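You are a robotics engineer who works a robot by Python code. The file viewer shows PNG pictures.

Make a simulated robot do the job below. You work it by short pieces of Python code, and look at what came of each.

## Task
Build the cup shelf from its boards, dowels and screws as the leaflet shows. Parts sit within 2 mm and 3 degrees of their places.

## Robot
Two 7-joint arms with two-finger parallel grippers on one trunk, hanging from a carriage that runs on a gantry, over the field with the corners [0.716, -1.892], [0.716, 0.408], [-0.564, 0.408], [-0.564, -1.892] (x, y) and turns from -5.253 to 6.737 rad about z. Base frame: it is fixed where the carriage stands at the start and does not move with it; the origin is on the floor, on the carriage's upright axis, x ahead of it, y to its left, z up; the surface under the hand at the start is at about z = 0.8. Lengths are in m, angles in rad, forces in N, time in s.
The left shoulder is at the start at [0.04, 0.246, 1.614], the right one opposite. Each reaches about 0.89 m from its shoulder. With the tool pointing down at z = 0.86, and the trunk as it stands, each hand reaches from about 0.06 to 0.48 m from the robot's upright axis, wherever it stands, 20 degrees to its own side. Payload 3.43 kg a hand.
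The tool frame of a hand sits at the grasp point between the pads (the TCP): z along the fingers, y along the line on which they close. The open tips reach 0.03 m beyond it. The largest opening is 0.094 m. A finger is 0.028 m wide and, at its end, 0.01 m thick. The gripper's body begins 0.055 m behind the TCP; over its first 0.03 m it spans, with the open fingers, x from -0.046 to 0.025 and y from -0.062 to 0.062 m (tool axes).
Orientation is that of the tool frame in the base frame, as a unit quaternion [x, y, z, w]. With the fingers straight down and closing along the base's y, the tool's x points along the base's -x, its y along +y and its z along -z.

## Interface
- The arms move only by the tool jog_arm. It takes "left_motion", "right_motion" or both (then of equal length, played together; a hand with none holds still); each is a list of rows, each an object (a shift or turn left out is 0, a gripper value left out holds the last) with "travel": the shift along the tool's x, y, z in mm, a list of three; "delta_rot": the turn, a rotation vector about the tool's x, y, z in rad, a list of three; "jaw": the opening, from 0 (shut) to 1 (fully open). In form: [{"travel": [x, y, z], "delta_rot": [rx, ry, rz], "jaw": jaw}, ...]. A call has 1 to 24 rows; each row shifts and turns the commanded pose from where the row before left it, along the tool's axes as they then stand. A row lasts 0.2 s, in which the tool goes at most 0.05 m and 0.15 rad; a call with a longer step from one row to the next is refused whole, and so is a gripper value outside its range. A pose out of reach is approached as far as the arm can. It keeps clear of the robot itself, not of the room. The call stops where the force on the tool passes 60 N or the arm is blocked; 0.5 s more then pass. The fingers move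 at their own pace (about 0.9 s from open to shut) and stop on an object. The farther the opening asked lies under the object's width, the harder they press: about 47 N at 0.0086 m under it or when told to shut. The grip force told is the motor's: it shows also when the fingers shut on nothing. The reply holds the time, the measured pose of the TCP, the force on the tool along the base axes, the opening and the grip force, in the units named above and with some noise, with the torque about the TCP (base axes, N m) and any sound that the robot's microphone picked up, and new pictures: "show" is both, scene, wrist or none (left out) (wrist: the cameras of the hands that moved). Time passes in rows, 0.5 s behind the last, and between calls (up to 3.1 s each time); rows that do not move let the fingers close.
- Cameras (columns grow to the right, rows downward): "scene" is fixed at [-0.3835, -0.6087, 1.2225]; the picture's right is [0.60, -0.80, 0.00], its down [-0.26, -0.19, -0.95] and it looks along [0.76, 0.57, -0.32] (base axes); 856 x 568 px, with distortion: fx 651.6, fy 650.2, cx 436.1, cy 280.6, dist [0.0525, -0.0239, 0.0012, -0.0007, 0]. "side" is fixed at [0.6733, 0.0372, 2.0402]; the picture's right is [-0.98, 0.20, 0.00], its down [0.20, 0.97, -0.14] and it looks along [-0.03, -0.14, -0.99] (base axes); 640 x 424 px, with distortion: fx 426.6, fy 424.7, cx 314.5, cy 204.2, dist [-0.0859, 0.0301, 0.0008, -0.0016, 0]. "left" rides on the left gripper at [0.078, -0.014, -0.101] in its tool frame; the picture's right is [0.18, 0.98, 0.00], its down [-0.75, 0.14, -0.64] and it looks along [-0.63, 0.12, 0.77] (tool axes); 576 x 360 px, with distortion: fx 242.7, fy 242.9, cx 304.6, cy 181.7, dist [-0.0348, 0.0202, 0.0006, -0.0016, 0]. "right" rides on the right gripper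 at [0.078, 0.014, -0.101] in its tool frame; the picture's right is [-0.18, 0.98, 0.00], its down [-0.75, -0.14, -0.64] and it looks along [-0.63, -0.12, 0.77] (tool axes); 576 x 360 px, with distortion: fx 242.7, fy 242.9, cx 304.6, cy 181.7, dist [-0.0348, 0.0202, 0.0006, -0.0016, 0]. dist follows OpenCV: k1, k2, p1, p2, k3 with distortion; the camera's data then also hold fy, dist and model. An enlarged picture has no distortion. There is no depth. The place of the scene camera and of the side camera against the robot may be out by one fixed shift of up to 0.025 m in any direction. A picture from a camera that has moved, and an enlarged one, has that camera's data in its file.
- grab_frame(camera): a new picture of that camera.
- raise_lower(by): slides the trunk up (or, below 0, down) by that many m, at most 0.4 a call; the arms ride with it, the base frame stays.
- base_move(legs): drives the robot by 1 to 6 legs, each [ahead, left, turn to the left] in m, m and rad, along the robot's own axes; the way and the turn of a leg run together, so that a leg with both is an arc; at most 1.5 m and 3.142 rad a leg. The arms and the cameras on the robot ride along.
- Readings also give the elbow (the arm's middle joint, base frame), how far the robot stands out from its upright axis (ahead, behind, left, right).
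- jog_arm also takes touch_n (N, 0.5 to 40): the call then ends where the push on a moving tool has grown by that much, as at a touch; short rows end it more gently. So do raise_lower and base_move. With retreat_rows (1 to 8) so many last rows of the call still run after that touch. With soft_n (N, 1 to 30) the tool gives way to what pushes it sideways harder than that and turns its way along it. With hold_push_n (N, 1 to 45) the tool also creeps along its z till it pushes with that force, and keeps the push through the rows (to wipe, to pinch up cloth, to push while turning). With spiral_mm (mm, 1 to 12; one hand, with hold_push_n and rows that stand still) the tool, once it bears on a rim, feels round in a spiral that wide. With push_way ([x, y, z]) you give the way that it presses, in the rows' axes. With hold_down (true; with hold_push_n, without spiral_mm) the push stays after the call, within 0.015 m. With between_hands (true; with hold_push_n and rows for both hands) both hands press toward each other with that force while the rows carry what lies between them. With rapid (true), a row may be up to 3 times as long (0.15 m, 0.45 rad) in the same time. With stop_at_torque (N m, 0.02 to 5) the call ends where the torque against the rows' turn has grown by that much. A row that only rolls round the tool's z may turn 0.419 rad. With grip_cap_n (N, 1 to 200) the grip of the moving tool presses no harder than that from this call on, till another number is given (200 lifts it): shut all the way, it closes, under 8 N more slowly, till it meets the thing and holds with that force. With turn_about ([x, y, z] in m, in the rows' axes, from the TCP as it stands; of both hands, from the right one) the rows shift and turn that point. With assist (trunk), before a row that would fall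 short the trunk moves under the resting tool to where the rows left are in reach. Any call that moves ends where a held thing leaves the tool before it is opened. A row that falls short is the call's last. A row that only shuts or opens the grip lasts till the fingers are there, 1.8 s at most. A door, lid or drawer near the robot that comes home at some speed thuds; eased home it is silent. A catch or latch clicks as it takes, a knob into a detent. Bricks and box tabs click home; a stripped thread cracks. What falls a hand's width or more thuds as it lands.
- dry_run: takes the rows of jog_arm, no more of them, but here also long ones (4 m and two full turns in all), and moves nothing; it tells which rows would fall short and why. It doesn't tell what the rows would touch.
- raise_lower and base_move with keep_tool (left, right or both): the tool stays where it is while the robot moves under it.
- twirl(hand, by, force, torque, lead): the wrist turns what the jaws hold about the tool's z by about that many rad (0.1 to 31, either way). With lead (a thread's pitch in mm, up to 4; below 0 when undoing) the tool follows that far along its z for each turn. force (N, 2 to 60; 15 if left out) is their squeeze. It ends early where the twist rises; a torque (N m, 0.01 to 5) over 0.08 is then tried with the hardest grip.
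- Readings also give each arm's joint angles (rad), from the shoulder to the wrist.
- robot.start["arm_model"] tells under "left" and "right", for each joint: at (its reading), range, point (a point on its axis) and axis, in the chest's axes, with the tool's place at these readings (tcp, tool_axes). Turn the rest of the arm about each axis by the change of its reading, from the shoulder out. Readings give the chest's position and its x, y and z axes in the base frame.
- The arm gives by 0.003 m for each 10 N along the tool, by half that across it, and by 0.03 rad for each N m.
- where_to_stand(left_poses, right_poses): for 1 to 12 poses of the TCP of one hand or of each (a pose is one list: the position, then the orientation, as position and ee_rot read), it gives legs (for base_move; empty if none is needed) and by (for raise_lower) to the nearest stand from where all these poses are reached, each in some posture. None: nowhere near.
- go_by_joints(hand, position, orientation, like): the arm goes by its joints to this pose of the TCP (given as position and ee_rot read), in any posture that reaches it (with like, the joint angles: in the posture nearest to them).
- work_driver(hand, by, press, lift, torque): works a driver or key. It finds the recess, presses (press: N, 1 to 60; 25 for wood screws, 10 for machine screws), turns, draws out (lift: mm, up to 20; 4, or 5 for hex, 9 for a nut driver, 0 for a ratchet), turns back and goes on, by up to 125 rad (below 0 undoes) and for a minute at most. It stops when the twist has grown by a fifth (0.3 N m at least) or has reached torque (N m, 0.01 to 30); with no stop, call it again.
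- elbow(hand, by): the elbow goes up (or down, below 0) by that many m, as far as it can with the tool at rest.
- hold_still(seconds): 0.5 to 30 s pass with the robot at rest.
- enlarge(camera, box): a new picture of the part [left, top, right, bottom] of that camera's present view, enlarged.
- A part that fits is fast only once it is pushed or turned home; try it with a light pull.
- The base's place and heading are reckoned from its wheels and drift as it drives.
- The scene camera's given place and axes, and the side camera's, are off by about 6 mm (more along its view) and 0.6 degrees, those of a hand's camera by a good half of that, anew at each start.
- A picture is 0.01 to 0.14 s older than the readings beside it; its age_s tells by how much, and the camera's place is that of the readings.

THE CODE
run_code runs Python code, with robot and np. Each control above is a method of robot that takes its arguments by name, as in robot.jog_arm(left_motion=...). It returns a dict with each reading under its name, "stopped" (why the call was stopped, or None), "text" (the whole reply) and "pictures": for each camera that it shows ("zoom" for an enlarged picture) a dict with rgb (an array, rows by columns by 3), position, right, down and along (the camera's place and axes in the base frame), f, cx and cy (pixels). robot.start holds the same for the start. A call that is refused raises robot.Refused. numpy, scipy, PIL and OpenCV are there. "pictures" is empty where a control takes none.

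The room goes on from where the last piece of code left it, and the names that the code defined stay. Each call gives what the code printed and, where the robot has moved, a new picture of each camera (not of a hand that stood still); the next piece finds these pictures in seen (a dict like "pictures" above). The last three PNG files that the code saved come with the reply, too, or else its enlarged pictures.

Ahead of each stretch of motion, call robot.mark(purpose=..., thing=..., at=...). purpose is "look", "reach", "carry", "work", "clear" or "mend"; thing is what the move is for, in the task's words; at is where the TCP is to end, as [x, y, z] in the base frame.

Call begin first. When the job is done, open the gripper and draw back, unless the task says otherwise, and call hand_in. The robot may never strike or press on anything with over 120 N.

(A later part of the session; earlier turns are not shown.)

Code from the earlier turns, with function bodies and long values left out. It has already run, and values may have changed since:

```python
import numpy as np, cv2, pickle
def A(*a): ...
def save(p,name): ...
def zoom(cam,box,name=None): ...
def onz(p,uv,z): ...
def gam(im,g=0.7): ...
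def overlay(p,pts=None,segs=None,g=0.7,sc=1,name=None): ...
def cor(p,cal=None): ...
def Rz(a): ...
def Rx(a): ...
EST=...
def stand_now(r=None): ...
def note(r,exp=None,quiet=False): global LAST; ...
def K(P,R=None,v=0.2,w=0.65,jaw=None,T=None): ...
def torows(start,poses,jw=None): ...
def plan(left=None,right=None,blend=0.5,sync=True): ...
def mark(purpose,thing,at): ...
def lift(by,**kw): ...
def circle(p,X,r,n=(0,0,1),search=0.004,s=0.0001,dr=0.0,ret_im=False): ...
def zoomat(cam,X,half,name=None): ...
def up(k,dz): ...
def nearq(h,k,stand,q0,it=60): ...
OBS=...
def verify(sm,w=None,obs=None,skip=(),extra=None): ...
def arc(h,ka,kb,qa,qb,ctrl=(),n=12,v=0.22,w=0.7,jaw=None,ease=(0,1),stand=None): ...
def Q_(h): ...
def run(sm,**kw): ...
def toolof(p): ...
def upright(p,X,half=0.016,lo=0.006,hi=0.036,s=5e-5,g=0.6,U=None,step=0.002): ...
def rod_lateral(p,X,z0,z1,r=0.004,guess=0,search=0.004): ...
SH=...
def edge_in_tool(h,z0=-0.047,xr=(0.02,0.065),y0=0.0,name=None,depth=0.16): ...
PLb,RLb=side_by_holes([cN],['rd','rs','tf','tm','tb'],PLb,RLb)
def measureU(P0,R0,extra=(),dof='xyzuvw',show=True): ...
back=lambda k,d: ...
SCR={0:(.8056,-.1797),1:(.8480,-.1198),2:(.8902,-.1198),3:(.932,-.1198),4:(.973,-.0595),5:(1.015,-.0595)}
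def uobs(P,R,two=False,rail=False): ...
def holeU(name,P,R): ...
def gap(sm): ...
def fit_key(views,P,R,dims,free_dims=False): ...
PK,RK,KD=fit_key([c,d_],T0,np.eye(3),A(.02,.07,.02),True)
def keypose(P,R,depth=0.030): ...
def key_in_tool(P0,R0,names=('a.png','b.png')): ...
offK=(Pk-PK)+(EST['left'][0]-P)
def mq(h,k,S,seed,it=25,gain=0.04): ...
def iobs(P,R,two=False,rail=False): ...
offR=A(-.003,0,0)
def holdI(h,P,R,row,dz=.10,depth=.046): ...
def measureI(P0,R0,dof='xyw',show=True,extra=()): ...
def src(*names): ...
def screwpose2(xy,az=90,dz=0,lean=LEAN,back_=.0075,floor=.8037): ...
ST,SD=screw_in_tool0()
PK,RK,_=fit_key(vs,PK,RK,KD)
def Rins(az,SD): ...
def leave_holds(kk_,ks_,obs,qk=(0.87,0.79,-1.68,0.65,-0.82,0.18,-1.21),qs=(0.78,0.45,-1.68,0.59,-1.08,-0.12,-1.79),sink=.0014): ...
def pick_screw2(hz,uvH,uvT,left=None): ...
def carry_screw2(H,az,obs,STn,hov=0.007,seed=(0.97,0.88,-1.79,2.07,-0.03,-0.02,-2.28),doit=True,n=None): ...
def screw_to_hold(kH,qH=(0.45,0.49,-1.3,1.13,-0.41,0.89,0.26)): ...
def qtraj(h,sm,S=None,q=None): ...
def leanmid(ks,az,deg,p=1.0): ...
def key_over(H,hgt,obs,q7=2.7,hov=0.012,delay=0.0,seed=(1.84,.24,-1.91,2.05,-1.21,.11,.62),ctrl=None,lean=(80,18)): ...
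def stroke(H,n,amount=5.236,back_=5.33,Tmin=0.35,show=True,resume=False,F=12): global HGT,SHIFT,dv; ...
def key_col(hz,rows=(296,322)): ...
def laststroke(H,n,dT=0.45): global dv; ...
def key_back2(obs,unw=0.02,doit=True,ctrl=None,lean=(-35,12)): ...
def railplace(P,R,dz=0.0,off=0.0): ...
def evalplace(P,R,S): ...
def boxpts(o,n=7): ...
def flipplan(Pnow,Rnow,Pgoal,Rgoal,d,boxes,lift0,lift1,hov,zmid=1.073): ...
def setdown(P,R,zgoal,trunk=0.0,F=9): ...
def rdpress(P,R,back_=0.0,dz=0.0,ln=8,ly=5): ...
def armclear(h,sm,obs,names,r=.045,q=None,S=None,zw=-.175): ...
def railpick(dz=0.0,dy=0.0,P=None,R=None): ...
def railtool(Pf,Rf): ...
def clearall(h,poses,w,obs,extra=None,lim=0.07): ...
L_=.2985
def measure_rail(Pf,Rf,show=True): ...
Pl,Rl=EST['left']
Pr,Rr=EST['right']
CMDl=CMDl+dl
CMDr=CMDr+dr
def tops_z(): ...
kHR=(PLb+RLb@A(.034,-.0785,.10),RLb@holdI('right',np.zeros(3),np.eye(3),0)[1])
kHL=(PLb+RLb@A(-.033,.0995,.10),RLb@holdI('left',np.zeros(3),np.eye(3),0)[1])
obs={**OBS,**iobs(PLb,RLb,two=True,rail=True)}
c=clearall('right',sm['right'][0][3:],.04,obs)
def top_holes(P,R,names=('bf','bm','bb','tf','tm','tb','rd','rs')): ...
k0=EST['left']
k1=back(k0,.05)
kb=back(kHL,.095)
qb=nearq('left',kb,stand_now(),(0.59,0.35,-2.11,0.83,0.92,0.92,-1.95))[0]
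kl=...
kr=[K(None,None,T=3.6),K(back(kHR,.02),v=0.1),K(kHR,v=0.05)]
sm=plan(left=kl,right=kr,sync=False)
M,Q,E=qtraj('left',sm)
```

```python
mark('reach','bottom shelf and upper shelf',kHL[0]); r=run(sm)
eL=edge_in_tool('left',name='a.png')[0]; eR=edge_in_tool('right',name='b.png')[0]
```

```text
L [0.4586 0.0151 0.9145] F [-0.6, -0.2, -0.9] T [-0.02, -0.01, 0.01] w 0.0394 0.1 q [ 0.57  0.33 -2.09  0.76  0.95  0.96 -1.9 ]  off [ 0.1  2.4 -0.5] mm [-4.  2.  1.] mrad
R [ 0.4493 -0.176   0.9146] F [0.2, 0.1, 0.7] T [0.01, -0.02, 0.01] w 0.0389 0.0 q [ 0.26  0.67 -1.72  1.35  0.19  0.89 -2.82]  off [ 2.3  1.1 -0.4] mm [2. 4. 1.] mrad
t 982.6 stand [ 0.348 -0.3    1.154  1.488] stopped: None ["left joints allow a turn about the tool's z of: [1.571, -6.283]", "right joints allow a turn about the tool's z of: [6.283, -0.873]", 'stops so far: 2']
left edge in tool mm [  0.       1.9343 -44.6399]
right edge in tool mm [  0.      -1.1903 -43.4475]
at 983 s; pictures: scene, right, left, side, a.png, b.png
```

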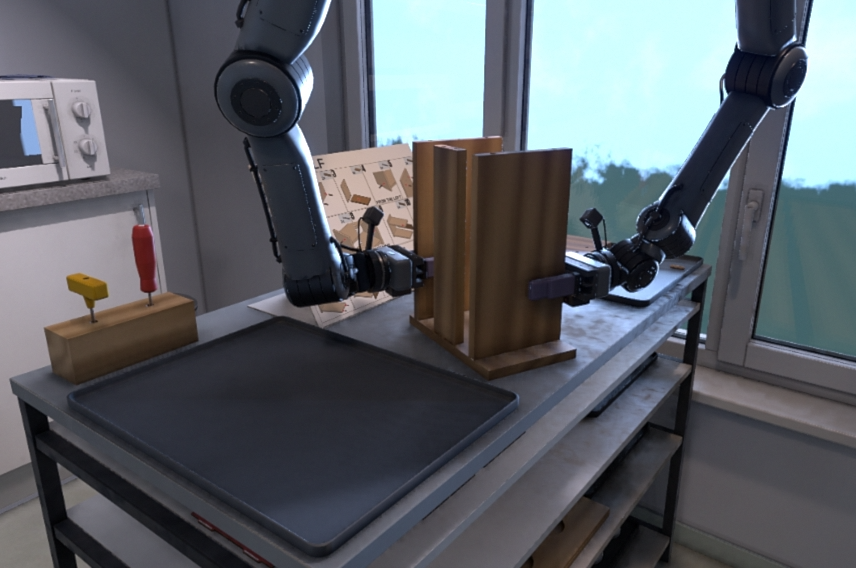

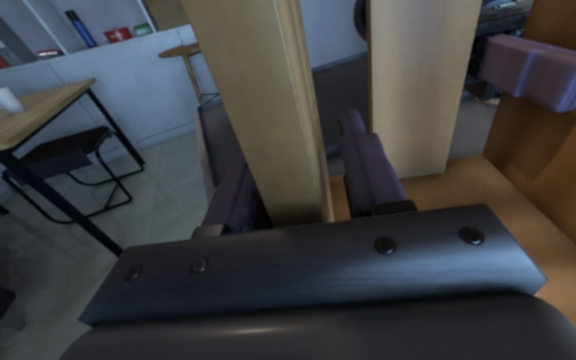

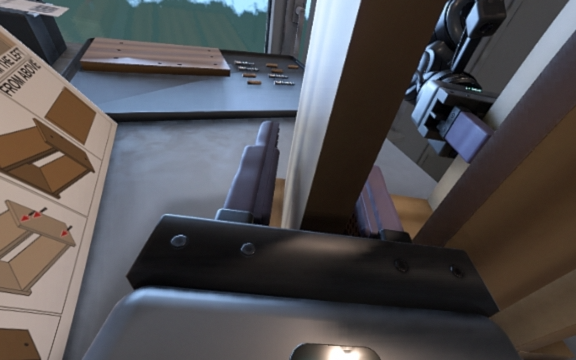

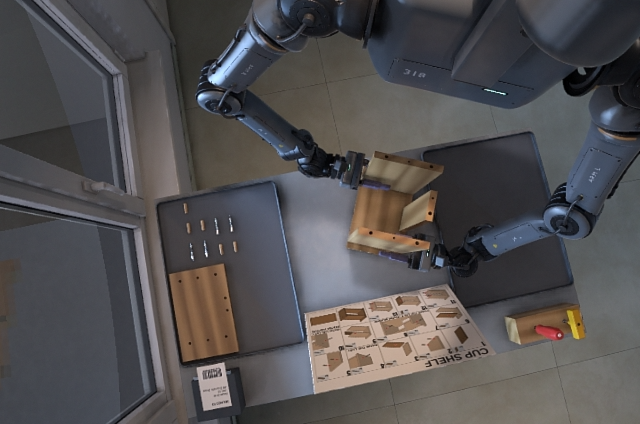

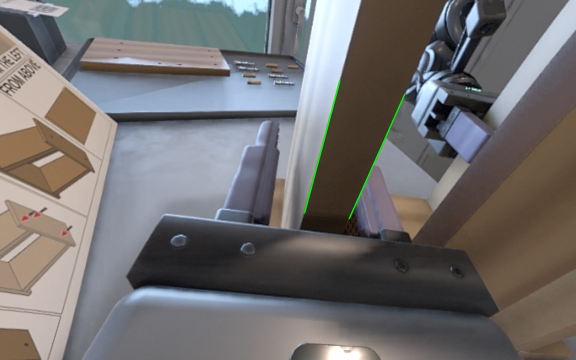

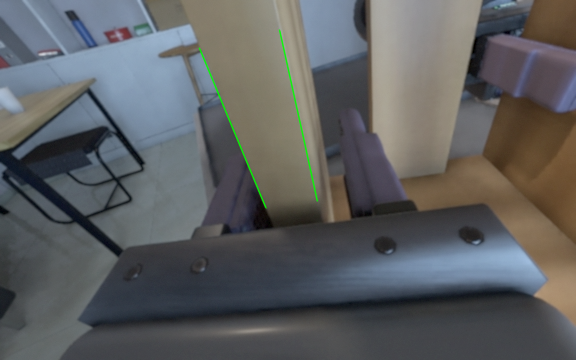

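```python
r=note(robot.jog_arm(left_motion=[{'travel':[0,1.9,2.0]},{'jaw':0.0}],right_motion=[{'travel':[0,-0.9,1.5]},{'jaw':0.0}]))
PI,RI=measureI(PLb,RLb,show=False)
mark('carry','cup shelf (side L, shelves and rail)',A(.384,-.098,.999)); r=lift(0.05)
PI=PI+A(0,0,.05); Rg=Rz(np.radians(-23.5)); PUg=A(.455,-.022,1.114)
sm=flipplan(PI,RI,PUg-A(0,0,.016),Rg@Rx(np.pi),-1,iobs(PI,RI,two=True,rail=True),.012,.03,.0299)
```

```text
L [0.4585 0.0122 0.914 ] F [-2.4, -0.1, 4.5] T [-0.13, -0.33, -0.01] w 0.0202 47.4 q [ 0.57  0.33 -2.11  0.78  0.96  0.94 -1.9 ] 
R [ 0.446  -0.1761  0.9146] F [1.8, 0.2, 0.4] T [0.12, 0.31, 0.03] w 0.0201 46.8 q [ 0.26  0.67 -1.72  1.35  0.19  0.89 -2.82] 
t 983.7 stand [ 0.348 -0.3    1.154  1.488] stopped: None ["left joints allow a turn about the tool's z of: [1.571, -6.283]", "right joints allow a turn about the tool's z of: [6.283, -0.873]", 'stops so far: 2']
fit [ 0.4479 -0.0918  0.815 ] rpy [  0.     0.   -24.17] n 437 inl 0.86 med px 0.31
L [0.458  0.0101 0.9645] F [0.2, 0.0, -9.9] T [0.03, -0.13, 0.01] w 0.0202 47.0 q [ 0.57  0.33 -2.11  0.78  0.96  0.94 -1.9 ]  off [-0.5 -2.1  0.5] mm [ 1. -2. -4.] mrad
R [ 0.4453 -0.1782  0.9629] F [0.1, -0.4, -8.4] T [0.03, -0.07, 0.08] w 0.0201 46.8 q [ 0.26  0.67 -1.72  1.35  0.19  0.88 -2.83]  off [-0.7 -2.1 -1.7] mm [-2. -4. -1.] mrad
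t 984.9 stand [ 0.347 -0.301  1.154  1.537] stopped: None ['stops so far: 2']
left 27 rows; margin 0.41 at 0 q end [ 0.33  0.81 -1.61  1.6   0.05  0.78  0.33] elbow z min 1.26
     [(0.076, 'cam', 'tray1', 20), (0.0768, 'wrist', 'leaflet', 0), (0.084, 'wrist', 'tray1', 10), (0.0903, 'body', 'tray1', 12)]
right 27 rows; margin 0.19 at 0 q end [ 0.44  0.51 -1.17  1.16 -0.57  0.88  0.19] elbow z min 1.26
     [(0.1046, 'wrist', 'table', 0), (0.1195, 'body', 'table', 0), (0.1195, 'cam', 'table', 26), (0.13, 'wrist', 'rimS', 0)]
27 rows; lowest [0.052 0.054 0.056 0.057 0.056 0.058 0.061 0.066 0.074 0.083 0.095 0.108 0.123 0.14  0.13  0.106 0.085 0.067 0.051 0.038 0.029 0.023 0.02  0.021 0.025 0.028
 0.03 ]
{'table': 0.02, 'tray1': 0.044, 'leaflet': 0.05} top 1.2393823556928447
at 985 s; pictures: scene, right, left, side, 1249_zoom.png, 1251_zoom.png
```

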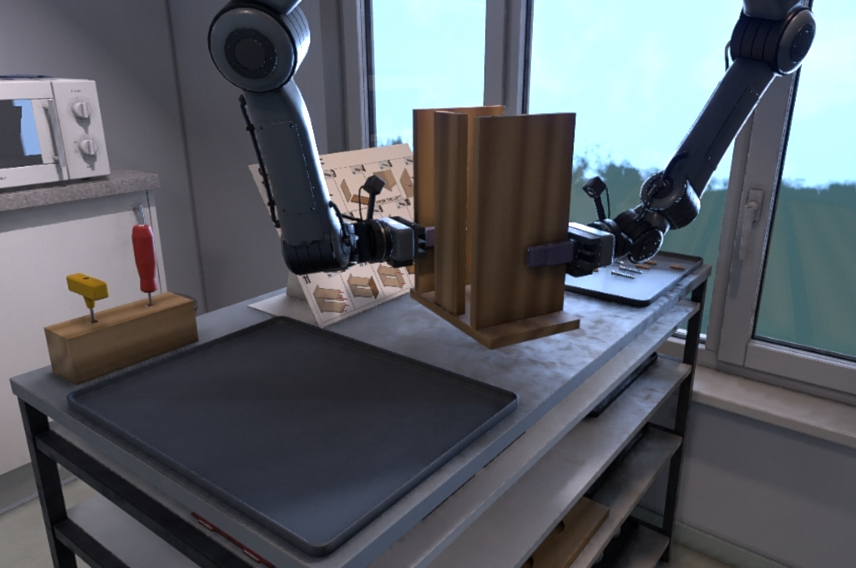

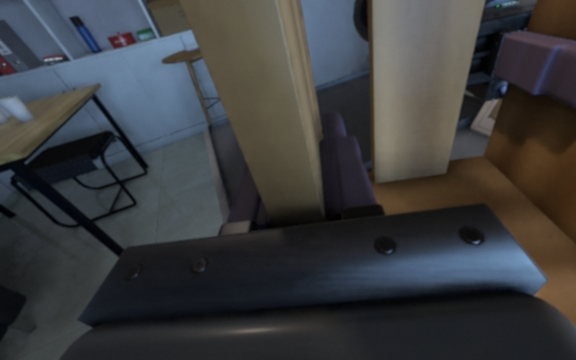

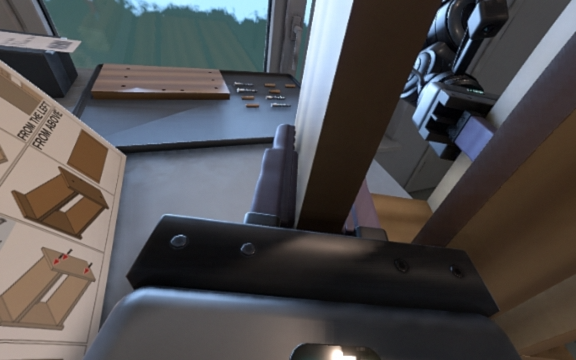

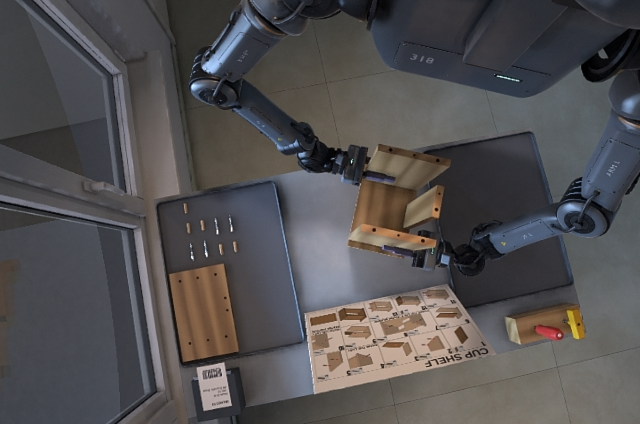

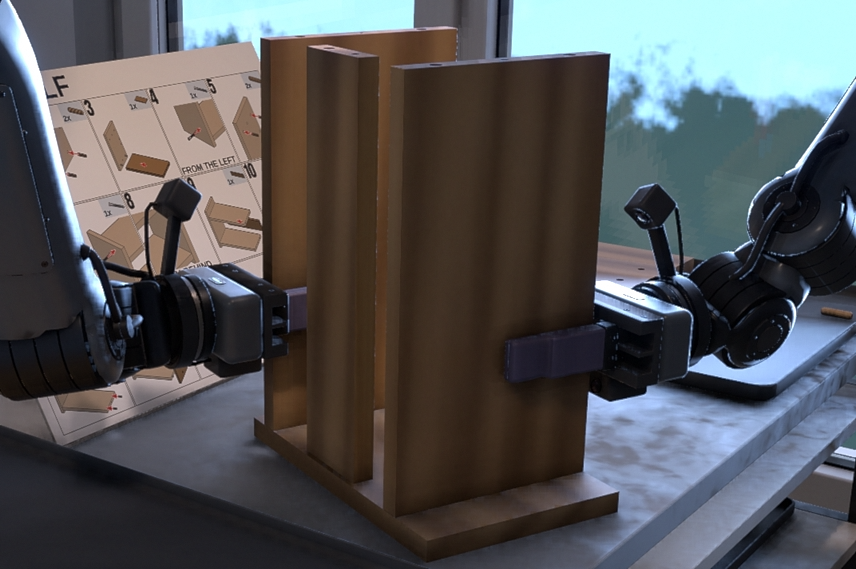

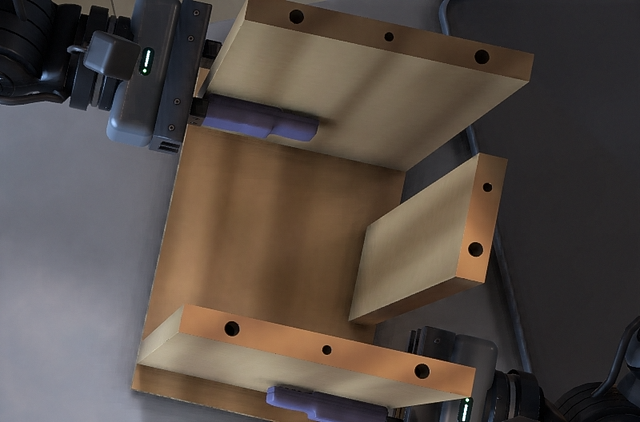

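```python
r=run(sm)
railU=[(A(-.076,y,-.02),A(-.076,y,-.08)) for y in (-.045,.025)]+[(A(-.076,.025,-.17),A(-.076,.025,-.31))]
PU,RU=measureU(PUg+A(0,0,.03),Rg)
cz=zoomat('scene',PU+RU@A(-.07,0,-.03),0.06); save(gam(cz['rgb']),'a.png')
```

```text
L [ 0.387  -0.0979  1.0286] F [1.8, -0.5, -6.4] T [0.04, -0.33, -0.23] w 0.0202 47.3 q [ 0.32  0.8  -1.59  1.59  0.03  0.78  0.32]  off [1.  0.3 0.3] mm [ 4. -2. -1.] mrad
R [0.5175 0.0377 1.0307] F [-1.8, -0.4, -11.3] T [0.14, -0.1, 0.07] w 0.0201 47.0 q [ 0.42  0.5  -1.13  1.14 -0.62  0.88  0.14]  off [ 0.7 -0.8  1.4] mm [ 5.  2. -1.] mrad
t 991.4 stand [ 0.347 -0.301  1.154  1.539] stopped: None ["left joints allow a turn about the tool's z of: [3.84, -3.491]", "right joints allow a turn about the tool's z of: [3.491, -4.538]", 'stops so far: 2']
fit [ 0.4566 -0.0217  1.1453] rpy [  0.75  -0.01 -24.07] n 384 inl 0.89 med px 0.27
foot [ 0.4178 -0.1089  0.8296]
at 991 s; pictures: scene, right, left, side, b.png, a.png
```

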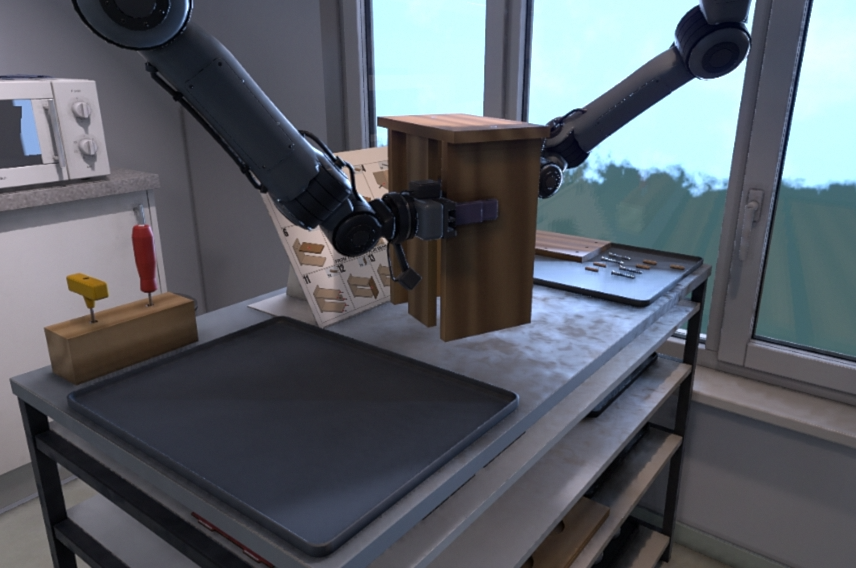

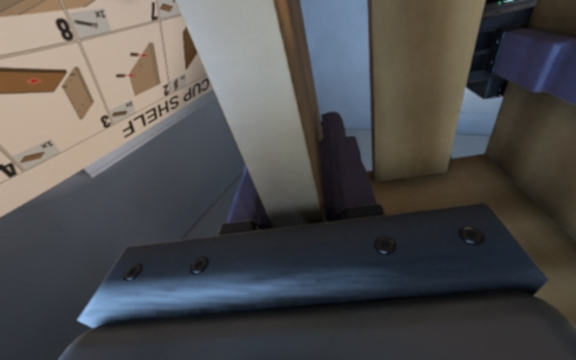

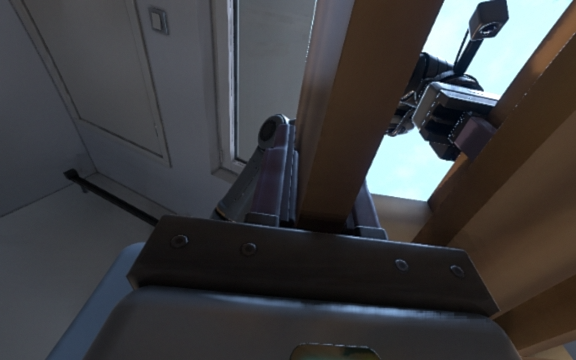

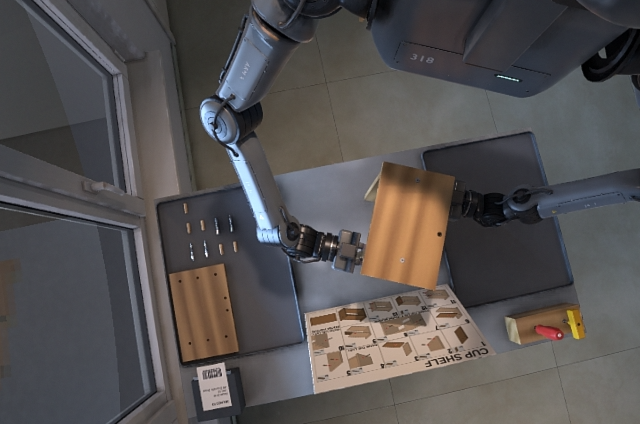

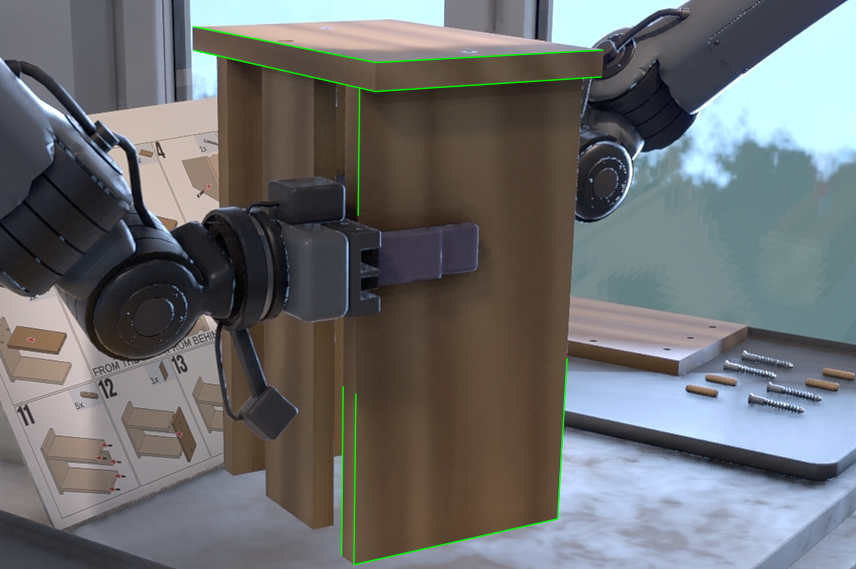

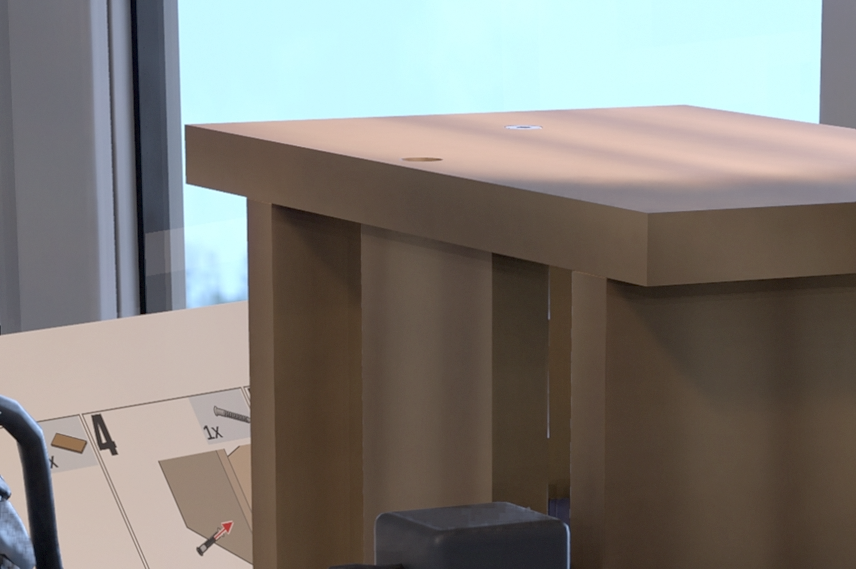

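```python
S=np.array([stand_now()]*3); S[:,3]=(1.539,1.519,1.50); print(*[np.round(x,2) for x in mq('right',screwpose2(SCR[2]),S,(0.94,0.41,-2.25,0.73,-0.87,0.22,-1.43))])
PU,RU=setdown(PU,RU,1.114,trunk=-.02)
PU,RU=measureU(PU,RU,show=False)
HR,rr,im=holeU('rs',PU,RU); print(HR,rr,RU.T@(HR-PU))
vs=[cor(zoomat('scene',PK,0.07)),cor(zoomat('side',PK,0.07))]; PK,RK,_=fit_key(vs,PK,RK,KD); save(im,'a.png')
```

```text
[-0.07  0.11  0.29] [[ 0.83  0.29 -2.33  0.33 -0.86  0.45 -1.55]
 [ 0.87  0.42 -2.01  0.51 -1.    0.17 -1.71]
 [ 0.92  0.52 -1.96  0.69 -1.04  0.08 -1.68]]
L [ 0.3886 -0.0974  1.0098] F [1.0, -0.1, -5.6] T [0.01, -0.31, -0.22] w 0.0202 46.6 q [ 0.34  0.81 -1.61  1.59  0.05  0.79  0.33]  off [1.6 0.5 1.2] mm [ 6. -2. -2.] mrad
R [0.5186 0.0388 1.0121] F [-0.7, -0.5, -11.3] T [0.22, -0.12, 0.08] w 0.0201 47.2 q [ 0.43  0.51 -1.16  1.16 -0.58  0.88  0.17]  off [1.1 1.1 1.4] mm [ 3. -2. -2.] mrad
t 992.3 stand [ 0.348 -0.301  1.154  1.518] stopped: None ['stops so far: 2']
L [ 0.3866 -0.0984  0.9994] F [1.3, 2.3, -9.2] T [-0.21, -0.23, -0.04] w 0.0202 47.1 q [ 0.32  0.78 -1.61  1.55  0.05  0.8   0.33]  off [-2.  -1.   8.7] mm [2. 1. 6.] mrad
R [0.5177 0.0388 0.9984] F [-1.2, -1.8, -5.4] T [0.07, 0.09, 0.0] w 0.0201 47.2 q [ 0.45  0.48 -1.19  1.08 -0.58  0.92  0.15]  off [-0.9 -0.   7.7] mm [5. 2. 6.] mrad
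t 994.7 stand [ 0.348 -0.301  1.154  1.518] stopped: stopped in row 9 (left hand): the force on the tool changed by as much as was asked; the commanded pose now lies on the row's line, as far along as the tool got ["left joints allow a turn about the tool's z of: [3.84, -3.491]", "right joints allow a turn about the tool's z of: [3.491, -4.538]", 'stops so far: 2', "stopped in row 9 (left hand): the force on the tool changed by as much as was asked; the commanded pose now lies on the row's line, as far along as the tool got"]
went -0.012050000000000116 of -0.011218726762463271
fit [ 0.4567 -0.0198  1.1138] rpy [  0.06   0.03 -23.83] n 385 inl 0.89 med px 0.24
foot [ 0.4165 -0.1104  0.7992]
[0.3973 0.0135 1.1138] 0.005400000000000001 [-0.0678  0.0065  0.    ]
key top [0.0229 0.3154 0.935 ] rpy [ 0.02 -0.2   0.38] dims [0.021  0.0755 0.0227] med px 0.22
at 995 s; pictures: scene, right, left, side, a.png
```

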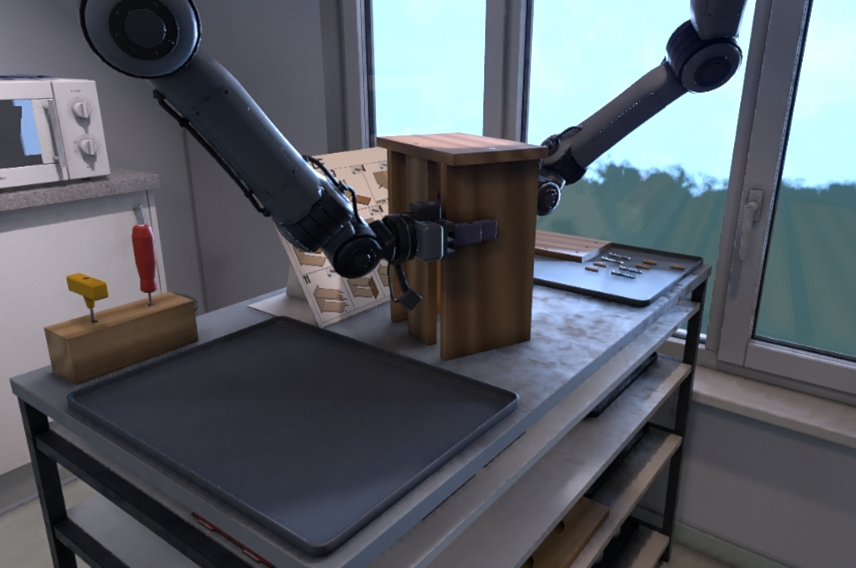

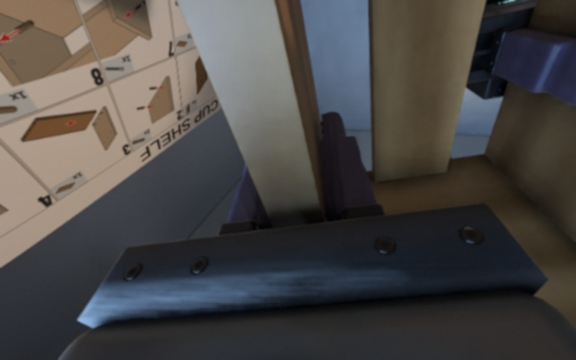

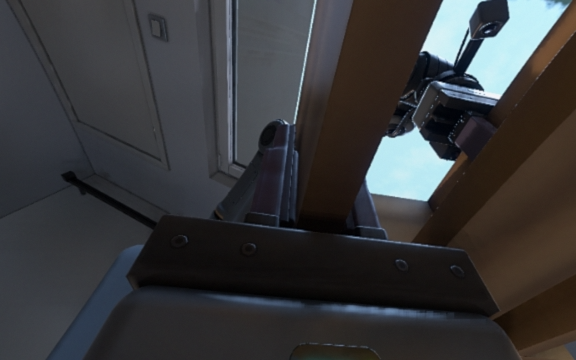

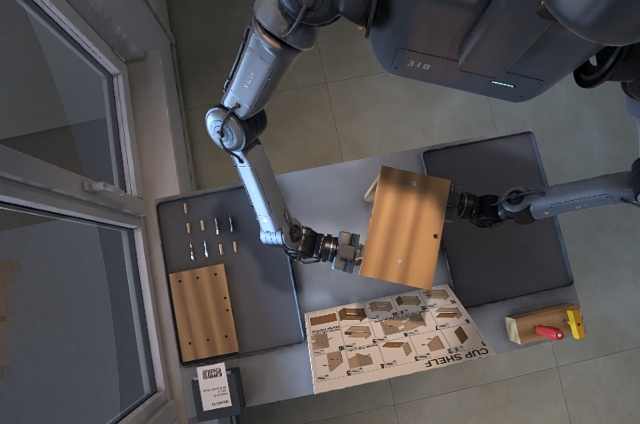

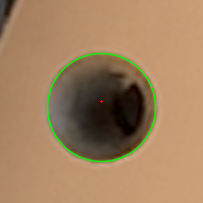

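```python
obs={**OBS,**uobs(PU,RU,two=True,rail=True)}
HOLDL=(RU.T@(EST['left'][0]-PU),RU.T@EST['left'][1]); HOLDR=(RU.T@(EST['right'][0]-PU),RU.T@EST['right'][1]); print(HOLDL[0],HOLDR[0])
kk_=keypose(PK+offK,RK); kS=up(screwpose2(A(*SCR[2])+offR[:2]),.022)
sm=leave_holds(kk_,kS,obs,qs=(0.94,0.41,-2.25,0.73,-0.87,0.22,-1.43))
ps=sm['right'][0][::2]+[kS,up(kS,-.028)]; print(robot.dry_run(right_motion=torows(EST['right'],ps))['text'][:500])
```

```text
[-0.0323 -0.1004 -0.1143] [ 0.0322  0.0781 -0.1154]
left 30 rows; margin 0.44 at 29 q end [ 0.97  0.87 -1.87  0.84 -0.73  0.17 -1.04] elbow z min 1.27
     [(0.0051, 'tips', 'block', 28), (0.0073, 'body', 'shelfU', 4), (0.0116, 'body', 'railU', 4), (0.0118, 'fingers', 'shelfU', 4)]
right 30 rows; margin 0.29 at 29 q end [ 1.04  0.51 -2.28  0.83 -0.89  0.24 -1.46] elbow z min 1.24
     [(0.0071, 'body', 'shelfV', 0), (0.0114, 'tips', 'shelfV', 4), (0.0115, 'fingers', 'shelfV', 4), (0.0262, 'tips', 'table', 29)]
[(0.0084, 'tips', 'key', 14), (0.013, 'fingers', 'key', 15), (0.0134, 'body', 'red', 15), (0.0222, 'tips', 'shelfU', 0)] [(0.0142, 'tips', 'shelfV', 0), (0.0262, 'tips', 'table', 20), (0.0434, 'fingers', 'shelfV', 0), (0.0542, 'fingers', 'table', 20)] (0.128, 1) 30
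every row is in reach
at 995 s; pictures: scene, side
```

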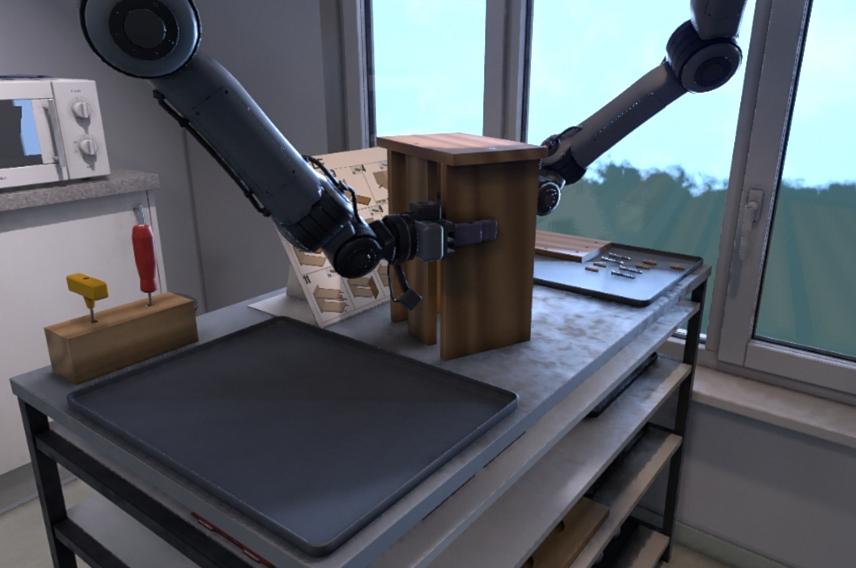

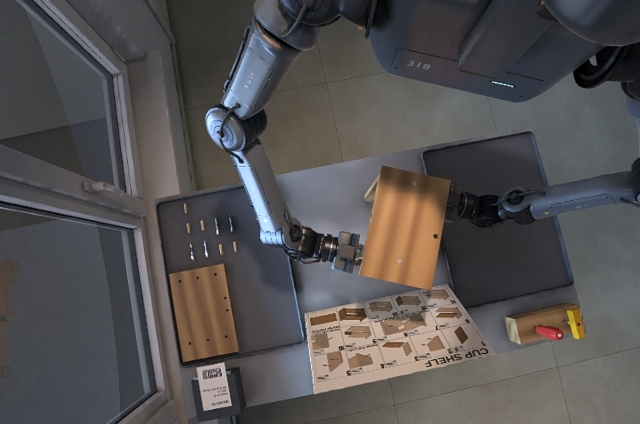

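```python
mark('reach','hex key and screw',kk_[0]); r=run(sm)
Pk,Rk,Pl,Rl=key_in_tool(PK+offK,RK,names=('b.png','b.png'))
hz=zoomat('right',A(SCR[2][0],SCR[2][1]-.025,.808)+offR,0.05); save(gam(hz['rgb']),'a.png')
```

```text
L [0.026  0.3146 0.9021] F [0.3, 1.0, -0.6] T [-0.02, 0.03, 0.02] w 0.0421 0.0 q [ 0.97  0.84 -1.88  0.78 -0.74  0.2  -1.05]  off [ 2.1  0.8 -3.1] mm [-15.   3.  -1.] mrad
R [ 0.8896 -0.1317  0.8618] F [0.0, -0.1, -0.4] T [-0.01, 0.01, 0.03] w 0.022 0.0 q [ 1.01  0.53 -2.19  0.81 -0.95  0.19 -1.51]  off [ 2.4 -2.1  3.1] mm [-11.   3.  -5.] mrad
t 1002.1 stand [ 0.348 -0.301  1.154  1.518] stopped: None ["left joints allow a turn about the tool's z of: [2.269, -6.283]", "right joints allow a turn about the tool's z of: [6.283, -1.745]", 'stops so far: 2']
key top [0.0239 0.3152 0.9381] rpy [-1.38 -1.23  1.51] dims [0.021  0.0755 0.0227] med px 0.3
key top in tool mm [ -1.2513  -2.1647 -36.4523] turn deg [-1.2083 -0.5837 -1.0804]
at 1002 s; pictures: scene, right, left, side, b.png, a.png
```

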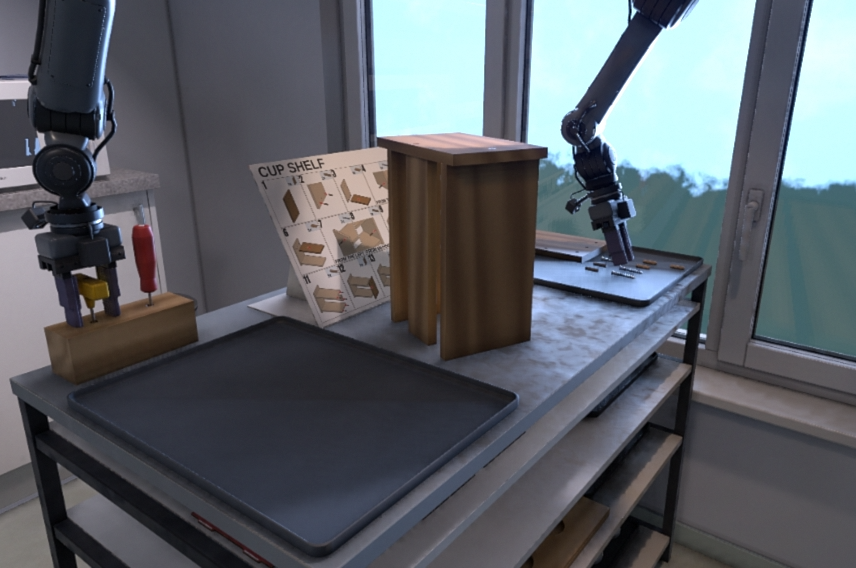

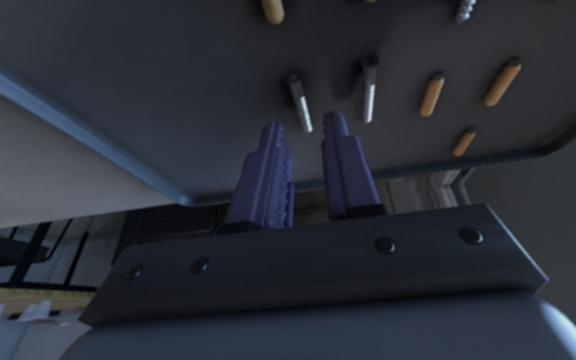

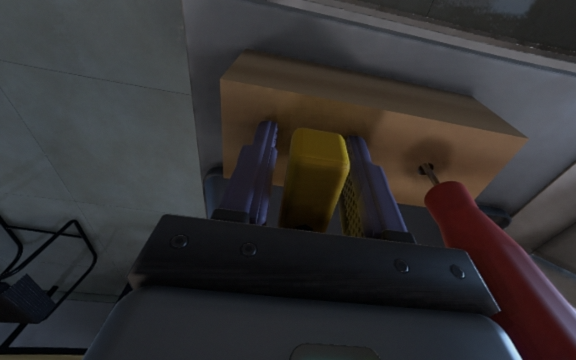

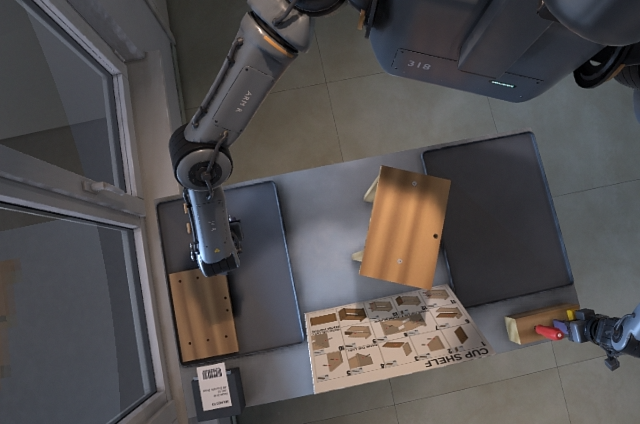

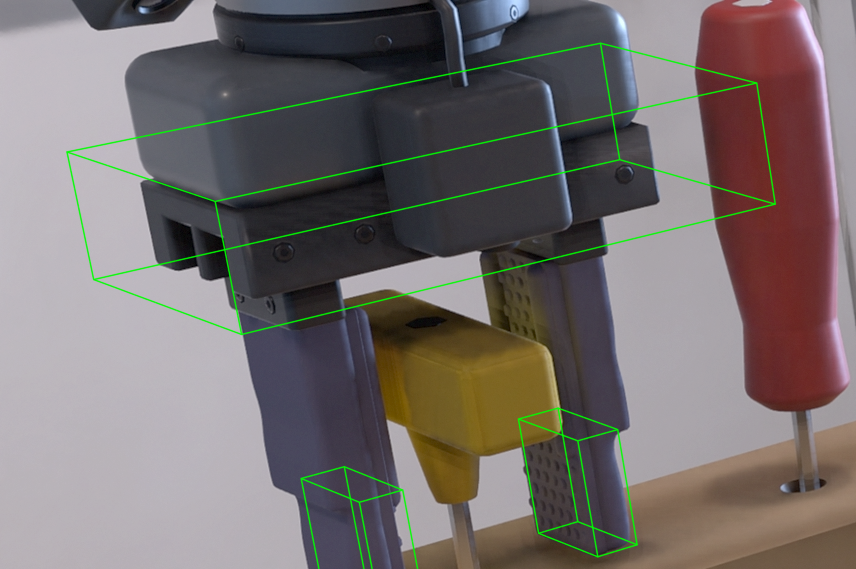

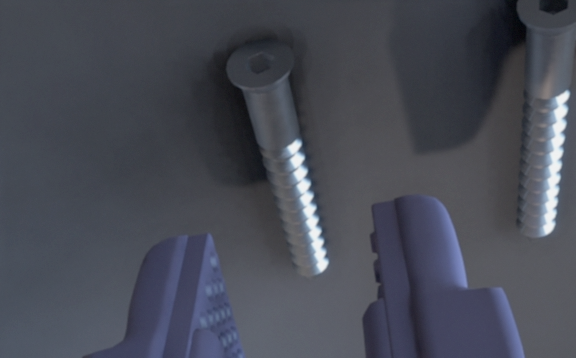

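```python
kp=pick_screw2(hz,(260,64),(311.5,266),left=[K(kk_[0]+A(0,-.0003,.0005),kk_[1],T=0.6)])
r=note(robot.jog_arm(left_motion=[{'jaw':0.0}],right_motion=[{'jaw':0.0}]))
h2=zoom('right',[245,90,373,170]); save(gam(h2['rgb']),'a.png')
Pk,Rk,Pl,Rl=key_in_tool(PK+offK,RK,names=('b.png','c.png')); KEYHOME=EST['left']
```

```text
L [0.0238 0.3143 0.9054] F [-0.3, -0.4, -0.1] T [0.03, -0.02, 0.02] w 0.0421 0.1 q [ 0.97  0.87 -1.88  0.83 -0.73  0.18 -1.04]  off [-0.2  1.5 -0.6] mm [-2.  2. -1.] mrad
R [ 0.8857 -0.1303  0.8374] F [0.6, -1.0, 0.2] T [-0.01, 0.03, 0.01] w 0.022 0.0 q [ 0.94  0.44 -2.22  0.64 -0.91  0.26 -1.53]  off [-2.7 -1.2  6.9] mm [-3. -7.  3.] mrad
t 1004.4 stand [ 0.348 -0.301  1.154  1.518] stopped: stopped in row 8 (right hand): the force on the tool changed by as much as was asked; the commanded pose now lies on the row's line, as far along as the tool got ["left joints allow a turn about the tool's z of: [2.269, -6.283]", "right joints allow a turn about the tool's z of: [6.283, -1.745]", 'stops so far: 2', "stopped in row 8 (right hand): the force on the tool changed by as much as was asked; the commanded pose now lies on the row's line, as far along as the tool got"]
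touch at [-0.0027 -0.0012  0.0009]
L [0.0237 0.315  0.9051] F [-0.6, -0.5, 0.3] T [-0.05, 0.0, 0.01] w 0.0252 46.9 q [ 0.97  0.87 -1.88  0.83 -0.73  0.18 -1.04] 
R [ 0.8858 -0.1303  0.8374] F [-0.4, 0.1, 0.2] T [0.0, -0.03, 0.0] w 0.0053 46.4 q [ 0.94  0.44 -2.22  0.64 -0.91  0.26 -1.53] 
t 1005.5 stand [ 0.348 -0.301  1.154  1.518] stopped: None ["left joints allow a turn about the tool's z of: [2.269, -6.283]", "right joints allow a turn about the tool's z of: [6.283, -1.745]", 'stops so far: 2']
key top [0.0241 0.3134 0.9347] rpy [ 3.94 -1.49  2.49] dims [0.021  0.0755 0.0227] med px 0.38
key top in tool mm [ -0.9896   0.7478 -30.8246] turn deg [-1.2864  3.9642 -2.2701]
at 1005 s; pictures: scene, right, left, side, a.png, b.png, c.png
```

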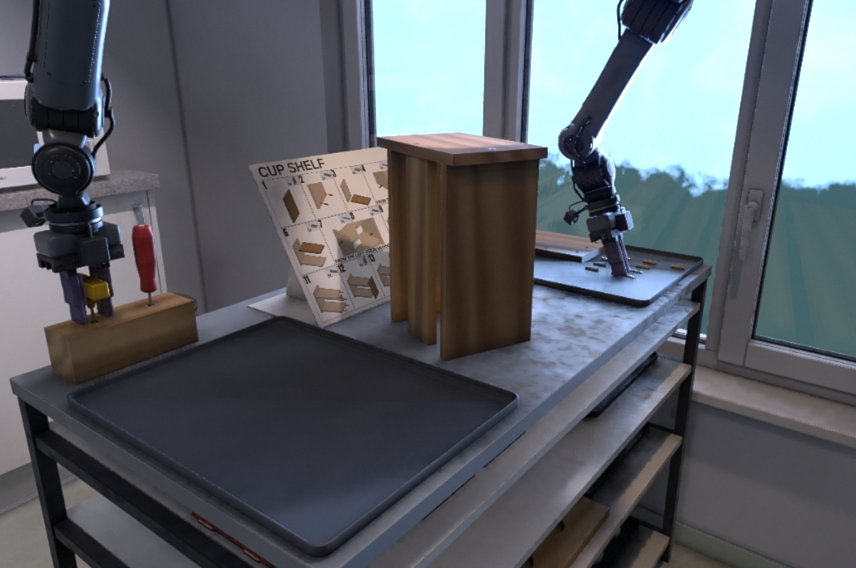

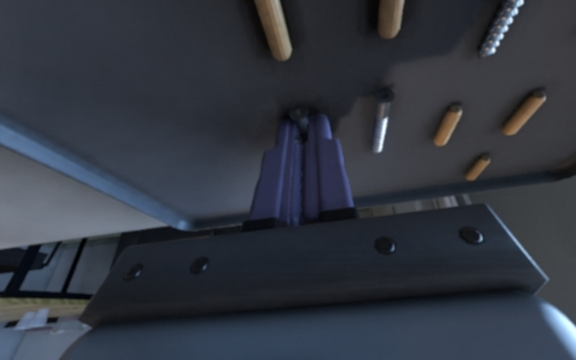

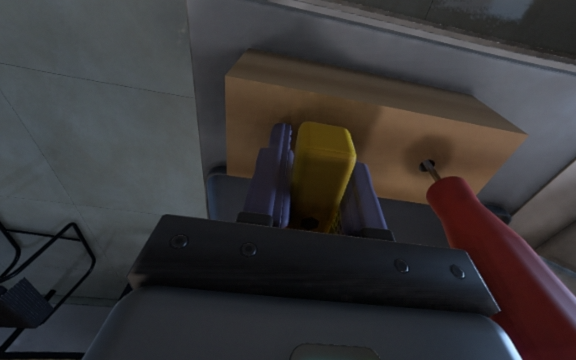

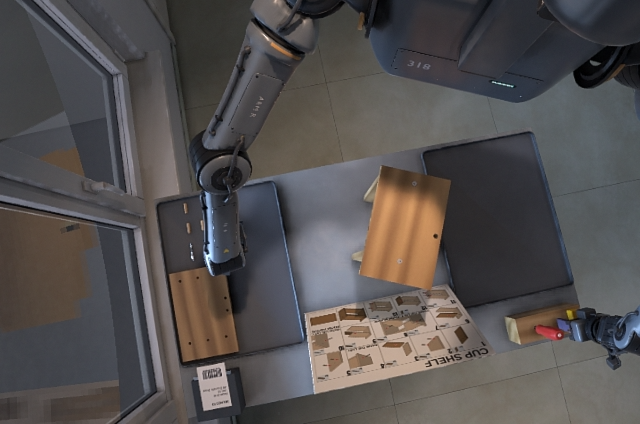

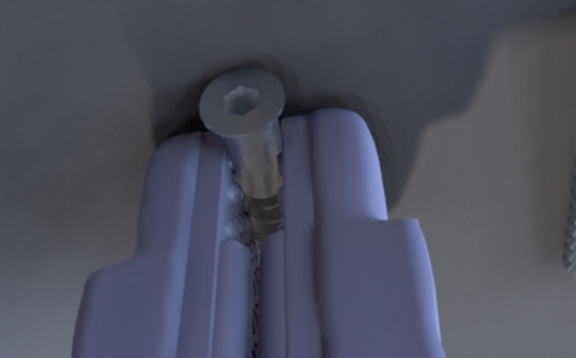

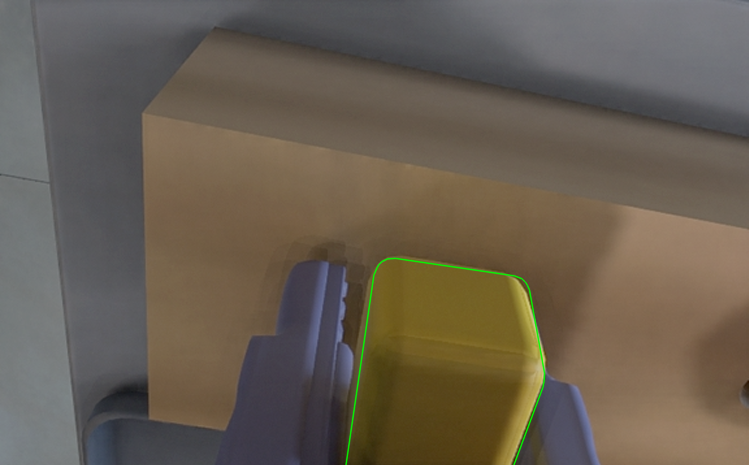

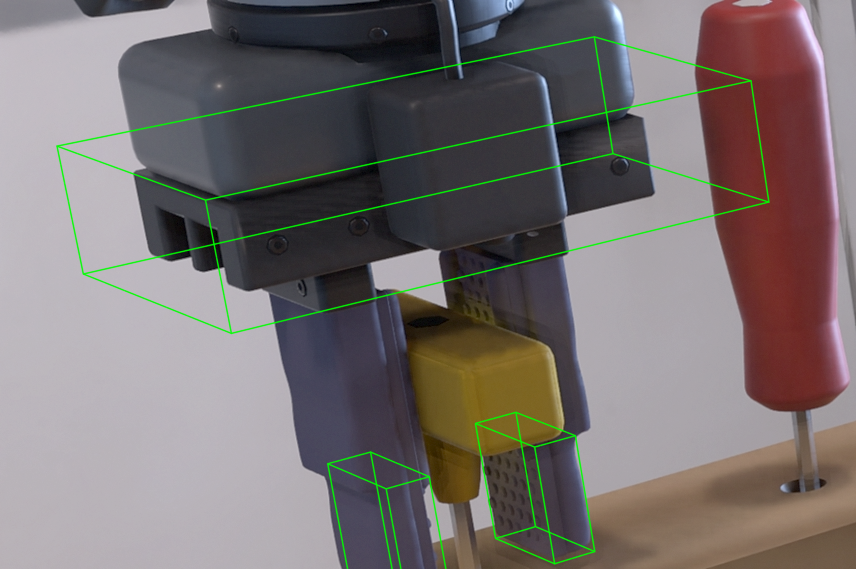

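```python
def screw_tip_from(h2,uv):
    P,R=toolof(h2); Hd=onz(cor(h2),uv,.8087+.0007); h=R.T@(Hd-P); print('head in tool',h); s=h-SD*.0503; s[1]=0; return s
STn=screw_tip_from(h2,(242,101))
PU,RU=measureU(PU,RU,dof='xyw',show=False); HR,rr,im=holeU('rs',PU,RU); obs={**OBS,**uobs(PU,RU,two=True,rail=True)}
sm=carry_screw2(HR+A(-.0015,0,-.001),150,obs,STn,hov=.008,seed=(0.78,0.77,-1.62,2.1,-0.16,-0.13,-2.38),doit=False)
c=clearall('right',sm['right'][0][4:-3],.006,obs,STn[None]); print(c); assert min(v[0] for v in c.values())>.015
mark('carry','screw',sm['right'][0][-1][0]-A(0,0,.018)); r=run(sm)
def screw_offset(H):
    cN=zoomat('scene',H+A(0,0,.025),0.05); im,U=upright(cN,H,half=.02,hi=.066,lo=.004,s=1e-4); save(im,'b.png')
    P,R=EST['right']; hz_=(P+R@STn-H)[2]+.001
    sz=zoomat('side',H+A(0,0,.03),0.05); Ch,rr,im=circle(sz,H+A(0,0,hz_+.0503),0.0049,search=0.005,ret_im=True); save(im,'a.png')
    lat,U,w=rod_lateral(cN,H,hz_+.003,hz_+.016,r=.003); print('tip height',hz_*1e3,'head by side cam',(Ch-H)*1e3,'along U',(Ch-H)@U*1e3,'scene lateral',lat*1e3,'U',U); return Ch-H,lat,U,hz_
so=screw_offset(HR)
```

```text
head in tool [ 0.0198 -0.0001  0.0231]
fit [ 0.4566 -0.0202  1.1138] rpy [  0.06   0.03 -24.03] n 383 inl 0.89 med px 0.33
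foot [ 0.4161 -0.1107  0.7992]
right 22 rows; margin 0.22 at 15 q end [ 1.02  0.75 -1.89  2.13  0.   -0.13 -2.28] elbow z min 1.32
     [(0.007, 'load', 'sideU', 21), (0.0097, 'tips', 'table', 0), (0.0124, 'load', 'table', 0), (0.0227, 'load', 'railU', 21)]
hands apart (0.416, 21) [(0.0235, 'tips', 'sideU', 17), (0.0267, 'body', 'sideU', 17), (0.0354, 'fingers', 'sideU', 17), (0.0392, 'tips', 'railU', 17)]
at depth [(0.0045, 'tips', 'sideU', 0), (0.0077, 'body', 'sideU', 0), (0.0163, 'fingers', 'sideU', 0), (0.0202, 'tips', 'railU', 0)]
{'sideU': (0.024, 14), 'railU': (0.04, 14)}
L [0.0236 0.315  0.9051] F [-0.9, 0.7, 0.6] T [0.05, 0.02, 0.01] w 0.0252 47.4 q [ 0.97  0.87 -1.88  0.84 -0.73  0.18 -1.04]  off [-0.1  0.1  0. ] mm [3. 0. 0.] mrad
R [ 0.4229 -0.0002  1.1621] F [-0.5, -1.0, -0.1] T [-0.01, -0.02, -0.01] w 0.0053 47.7 q [ 1.01  0.76 -1.88  2.13 -0.   -0.12 -2.28]  off [1.8 0.9 0. ] mm [1. 5. 2.] mrad
t 1010.2 stand [ 0.346 -0.3    1.154  1.518] stopped: None ["right joints allow a turn about the tool's z of: [5.585, -0.873]", 'stops so far: 2']
tip height 8.1811196613647 head by side cam [ 1.1     0.2    58.4811] along U 0.5334191095831989 scene lateral -0.725 U [ 0.6266 -0.7793  0.    ]
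at 1010 s; pictures: scene, right, side, b.png, a.png
```

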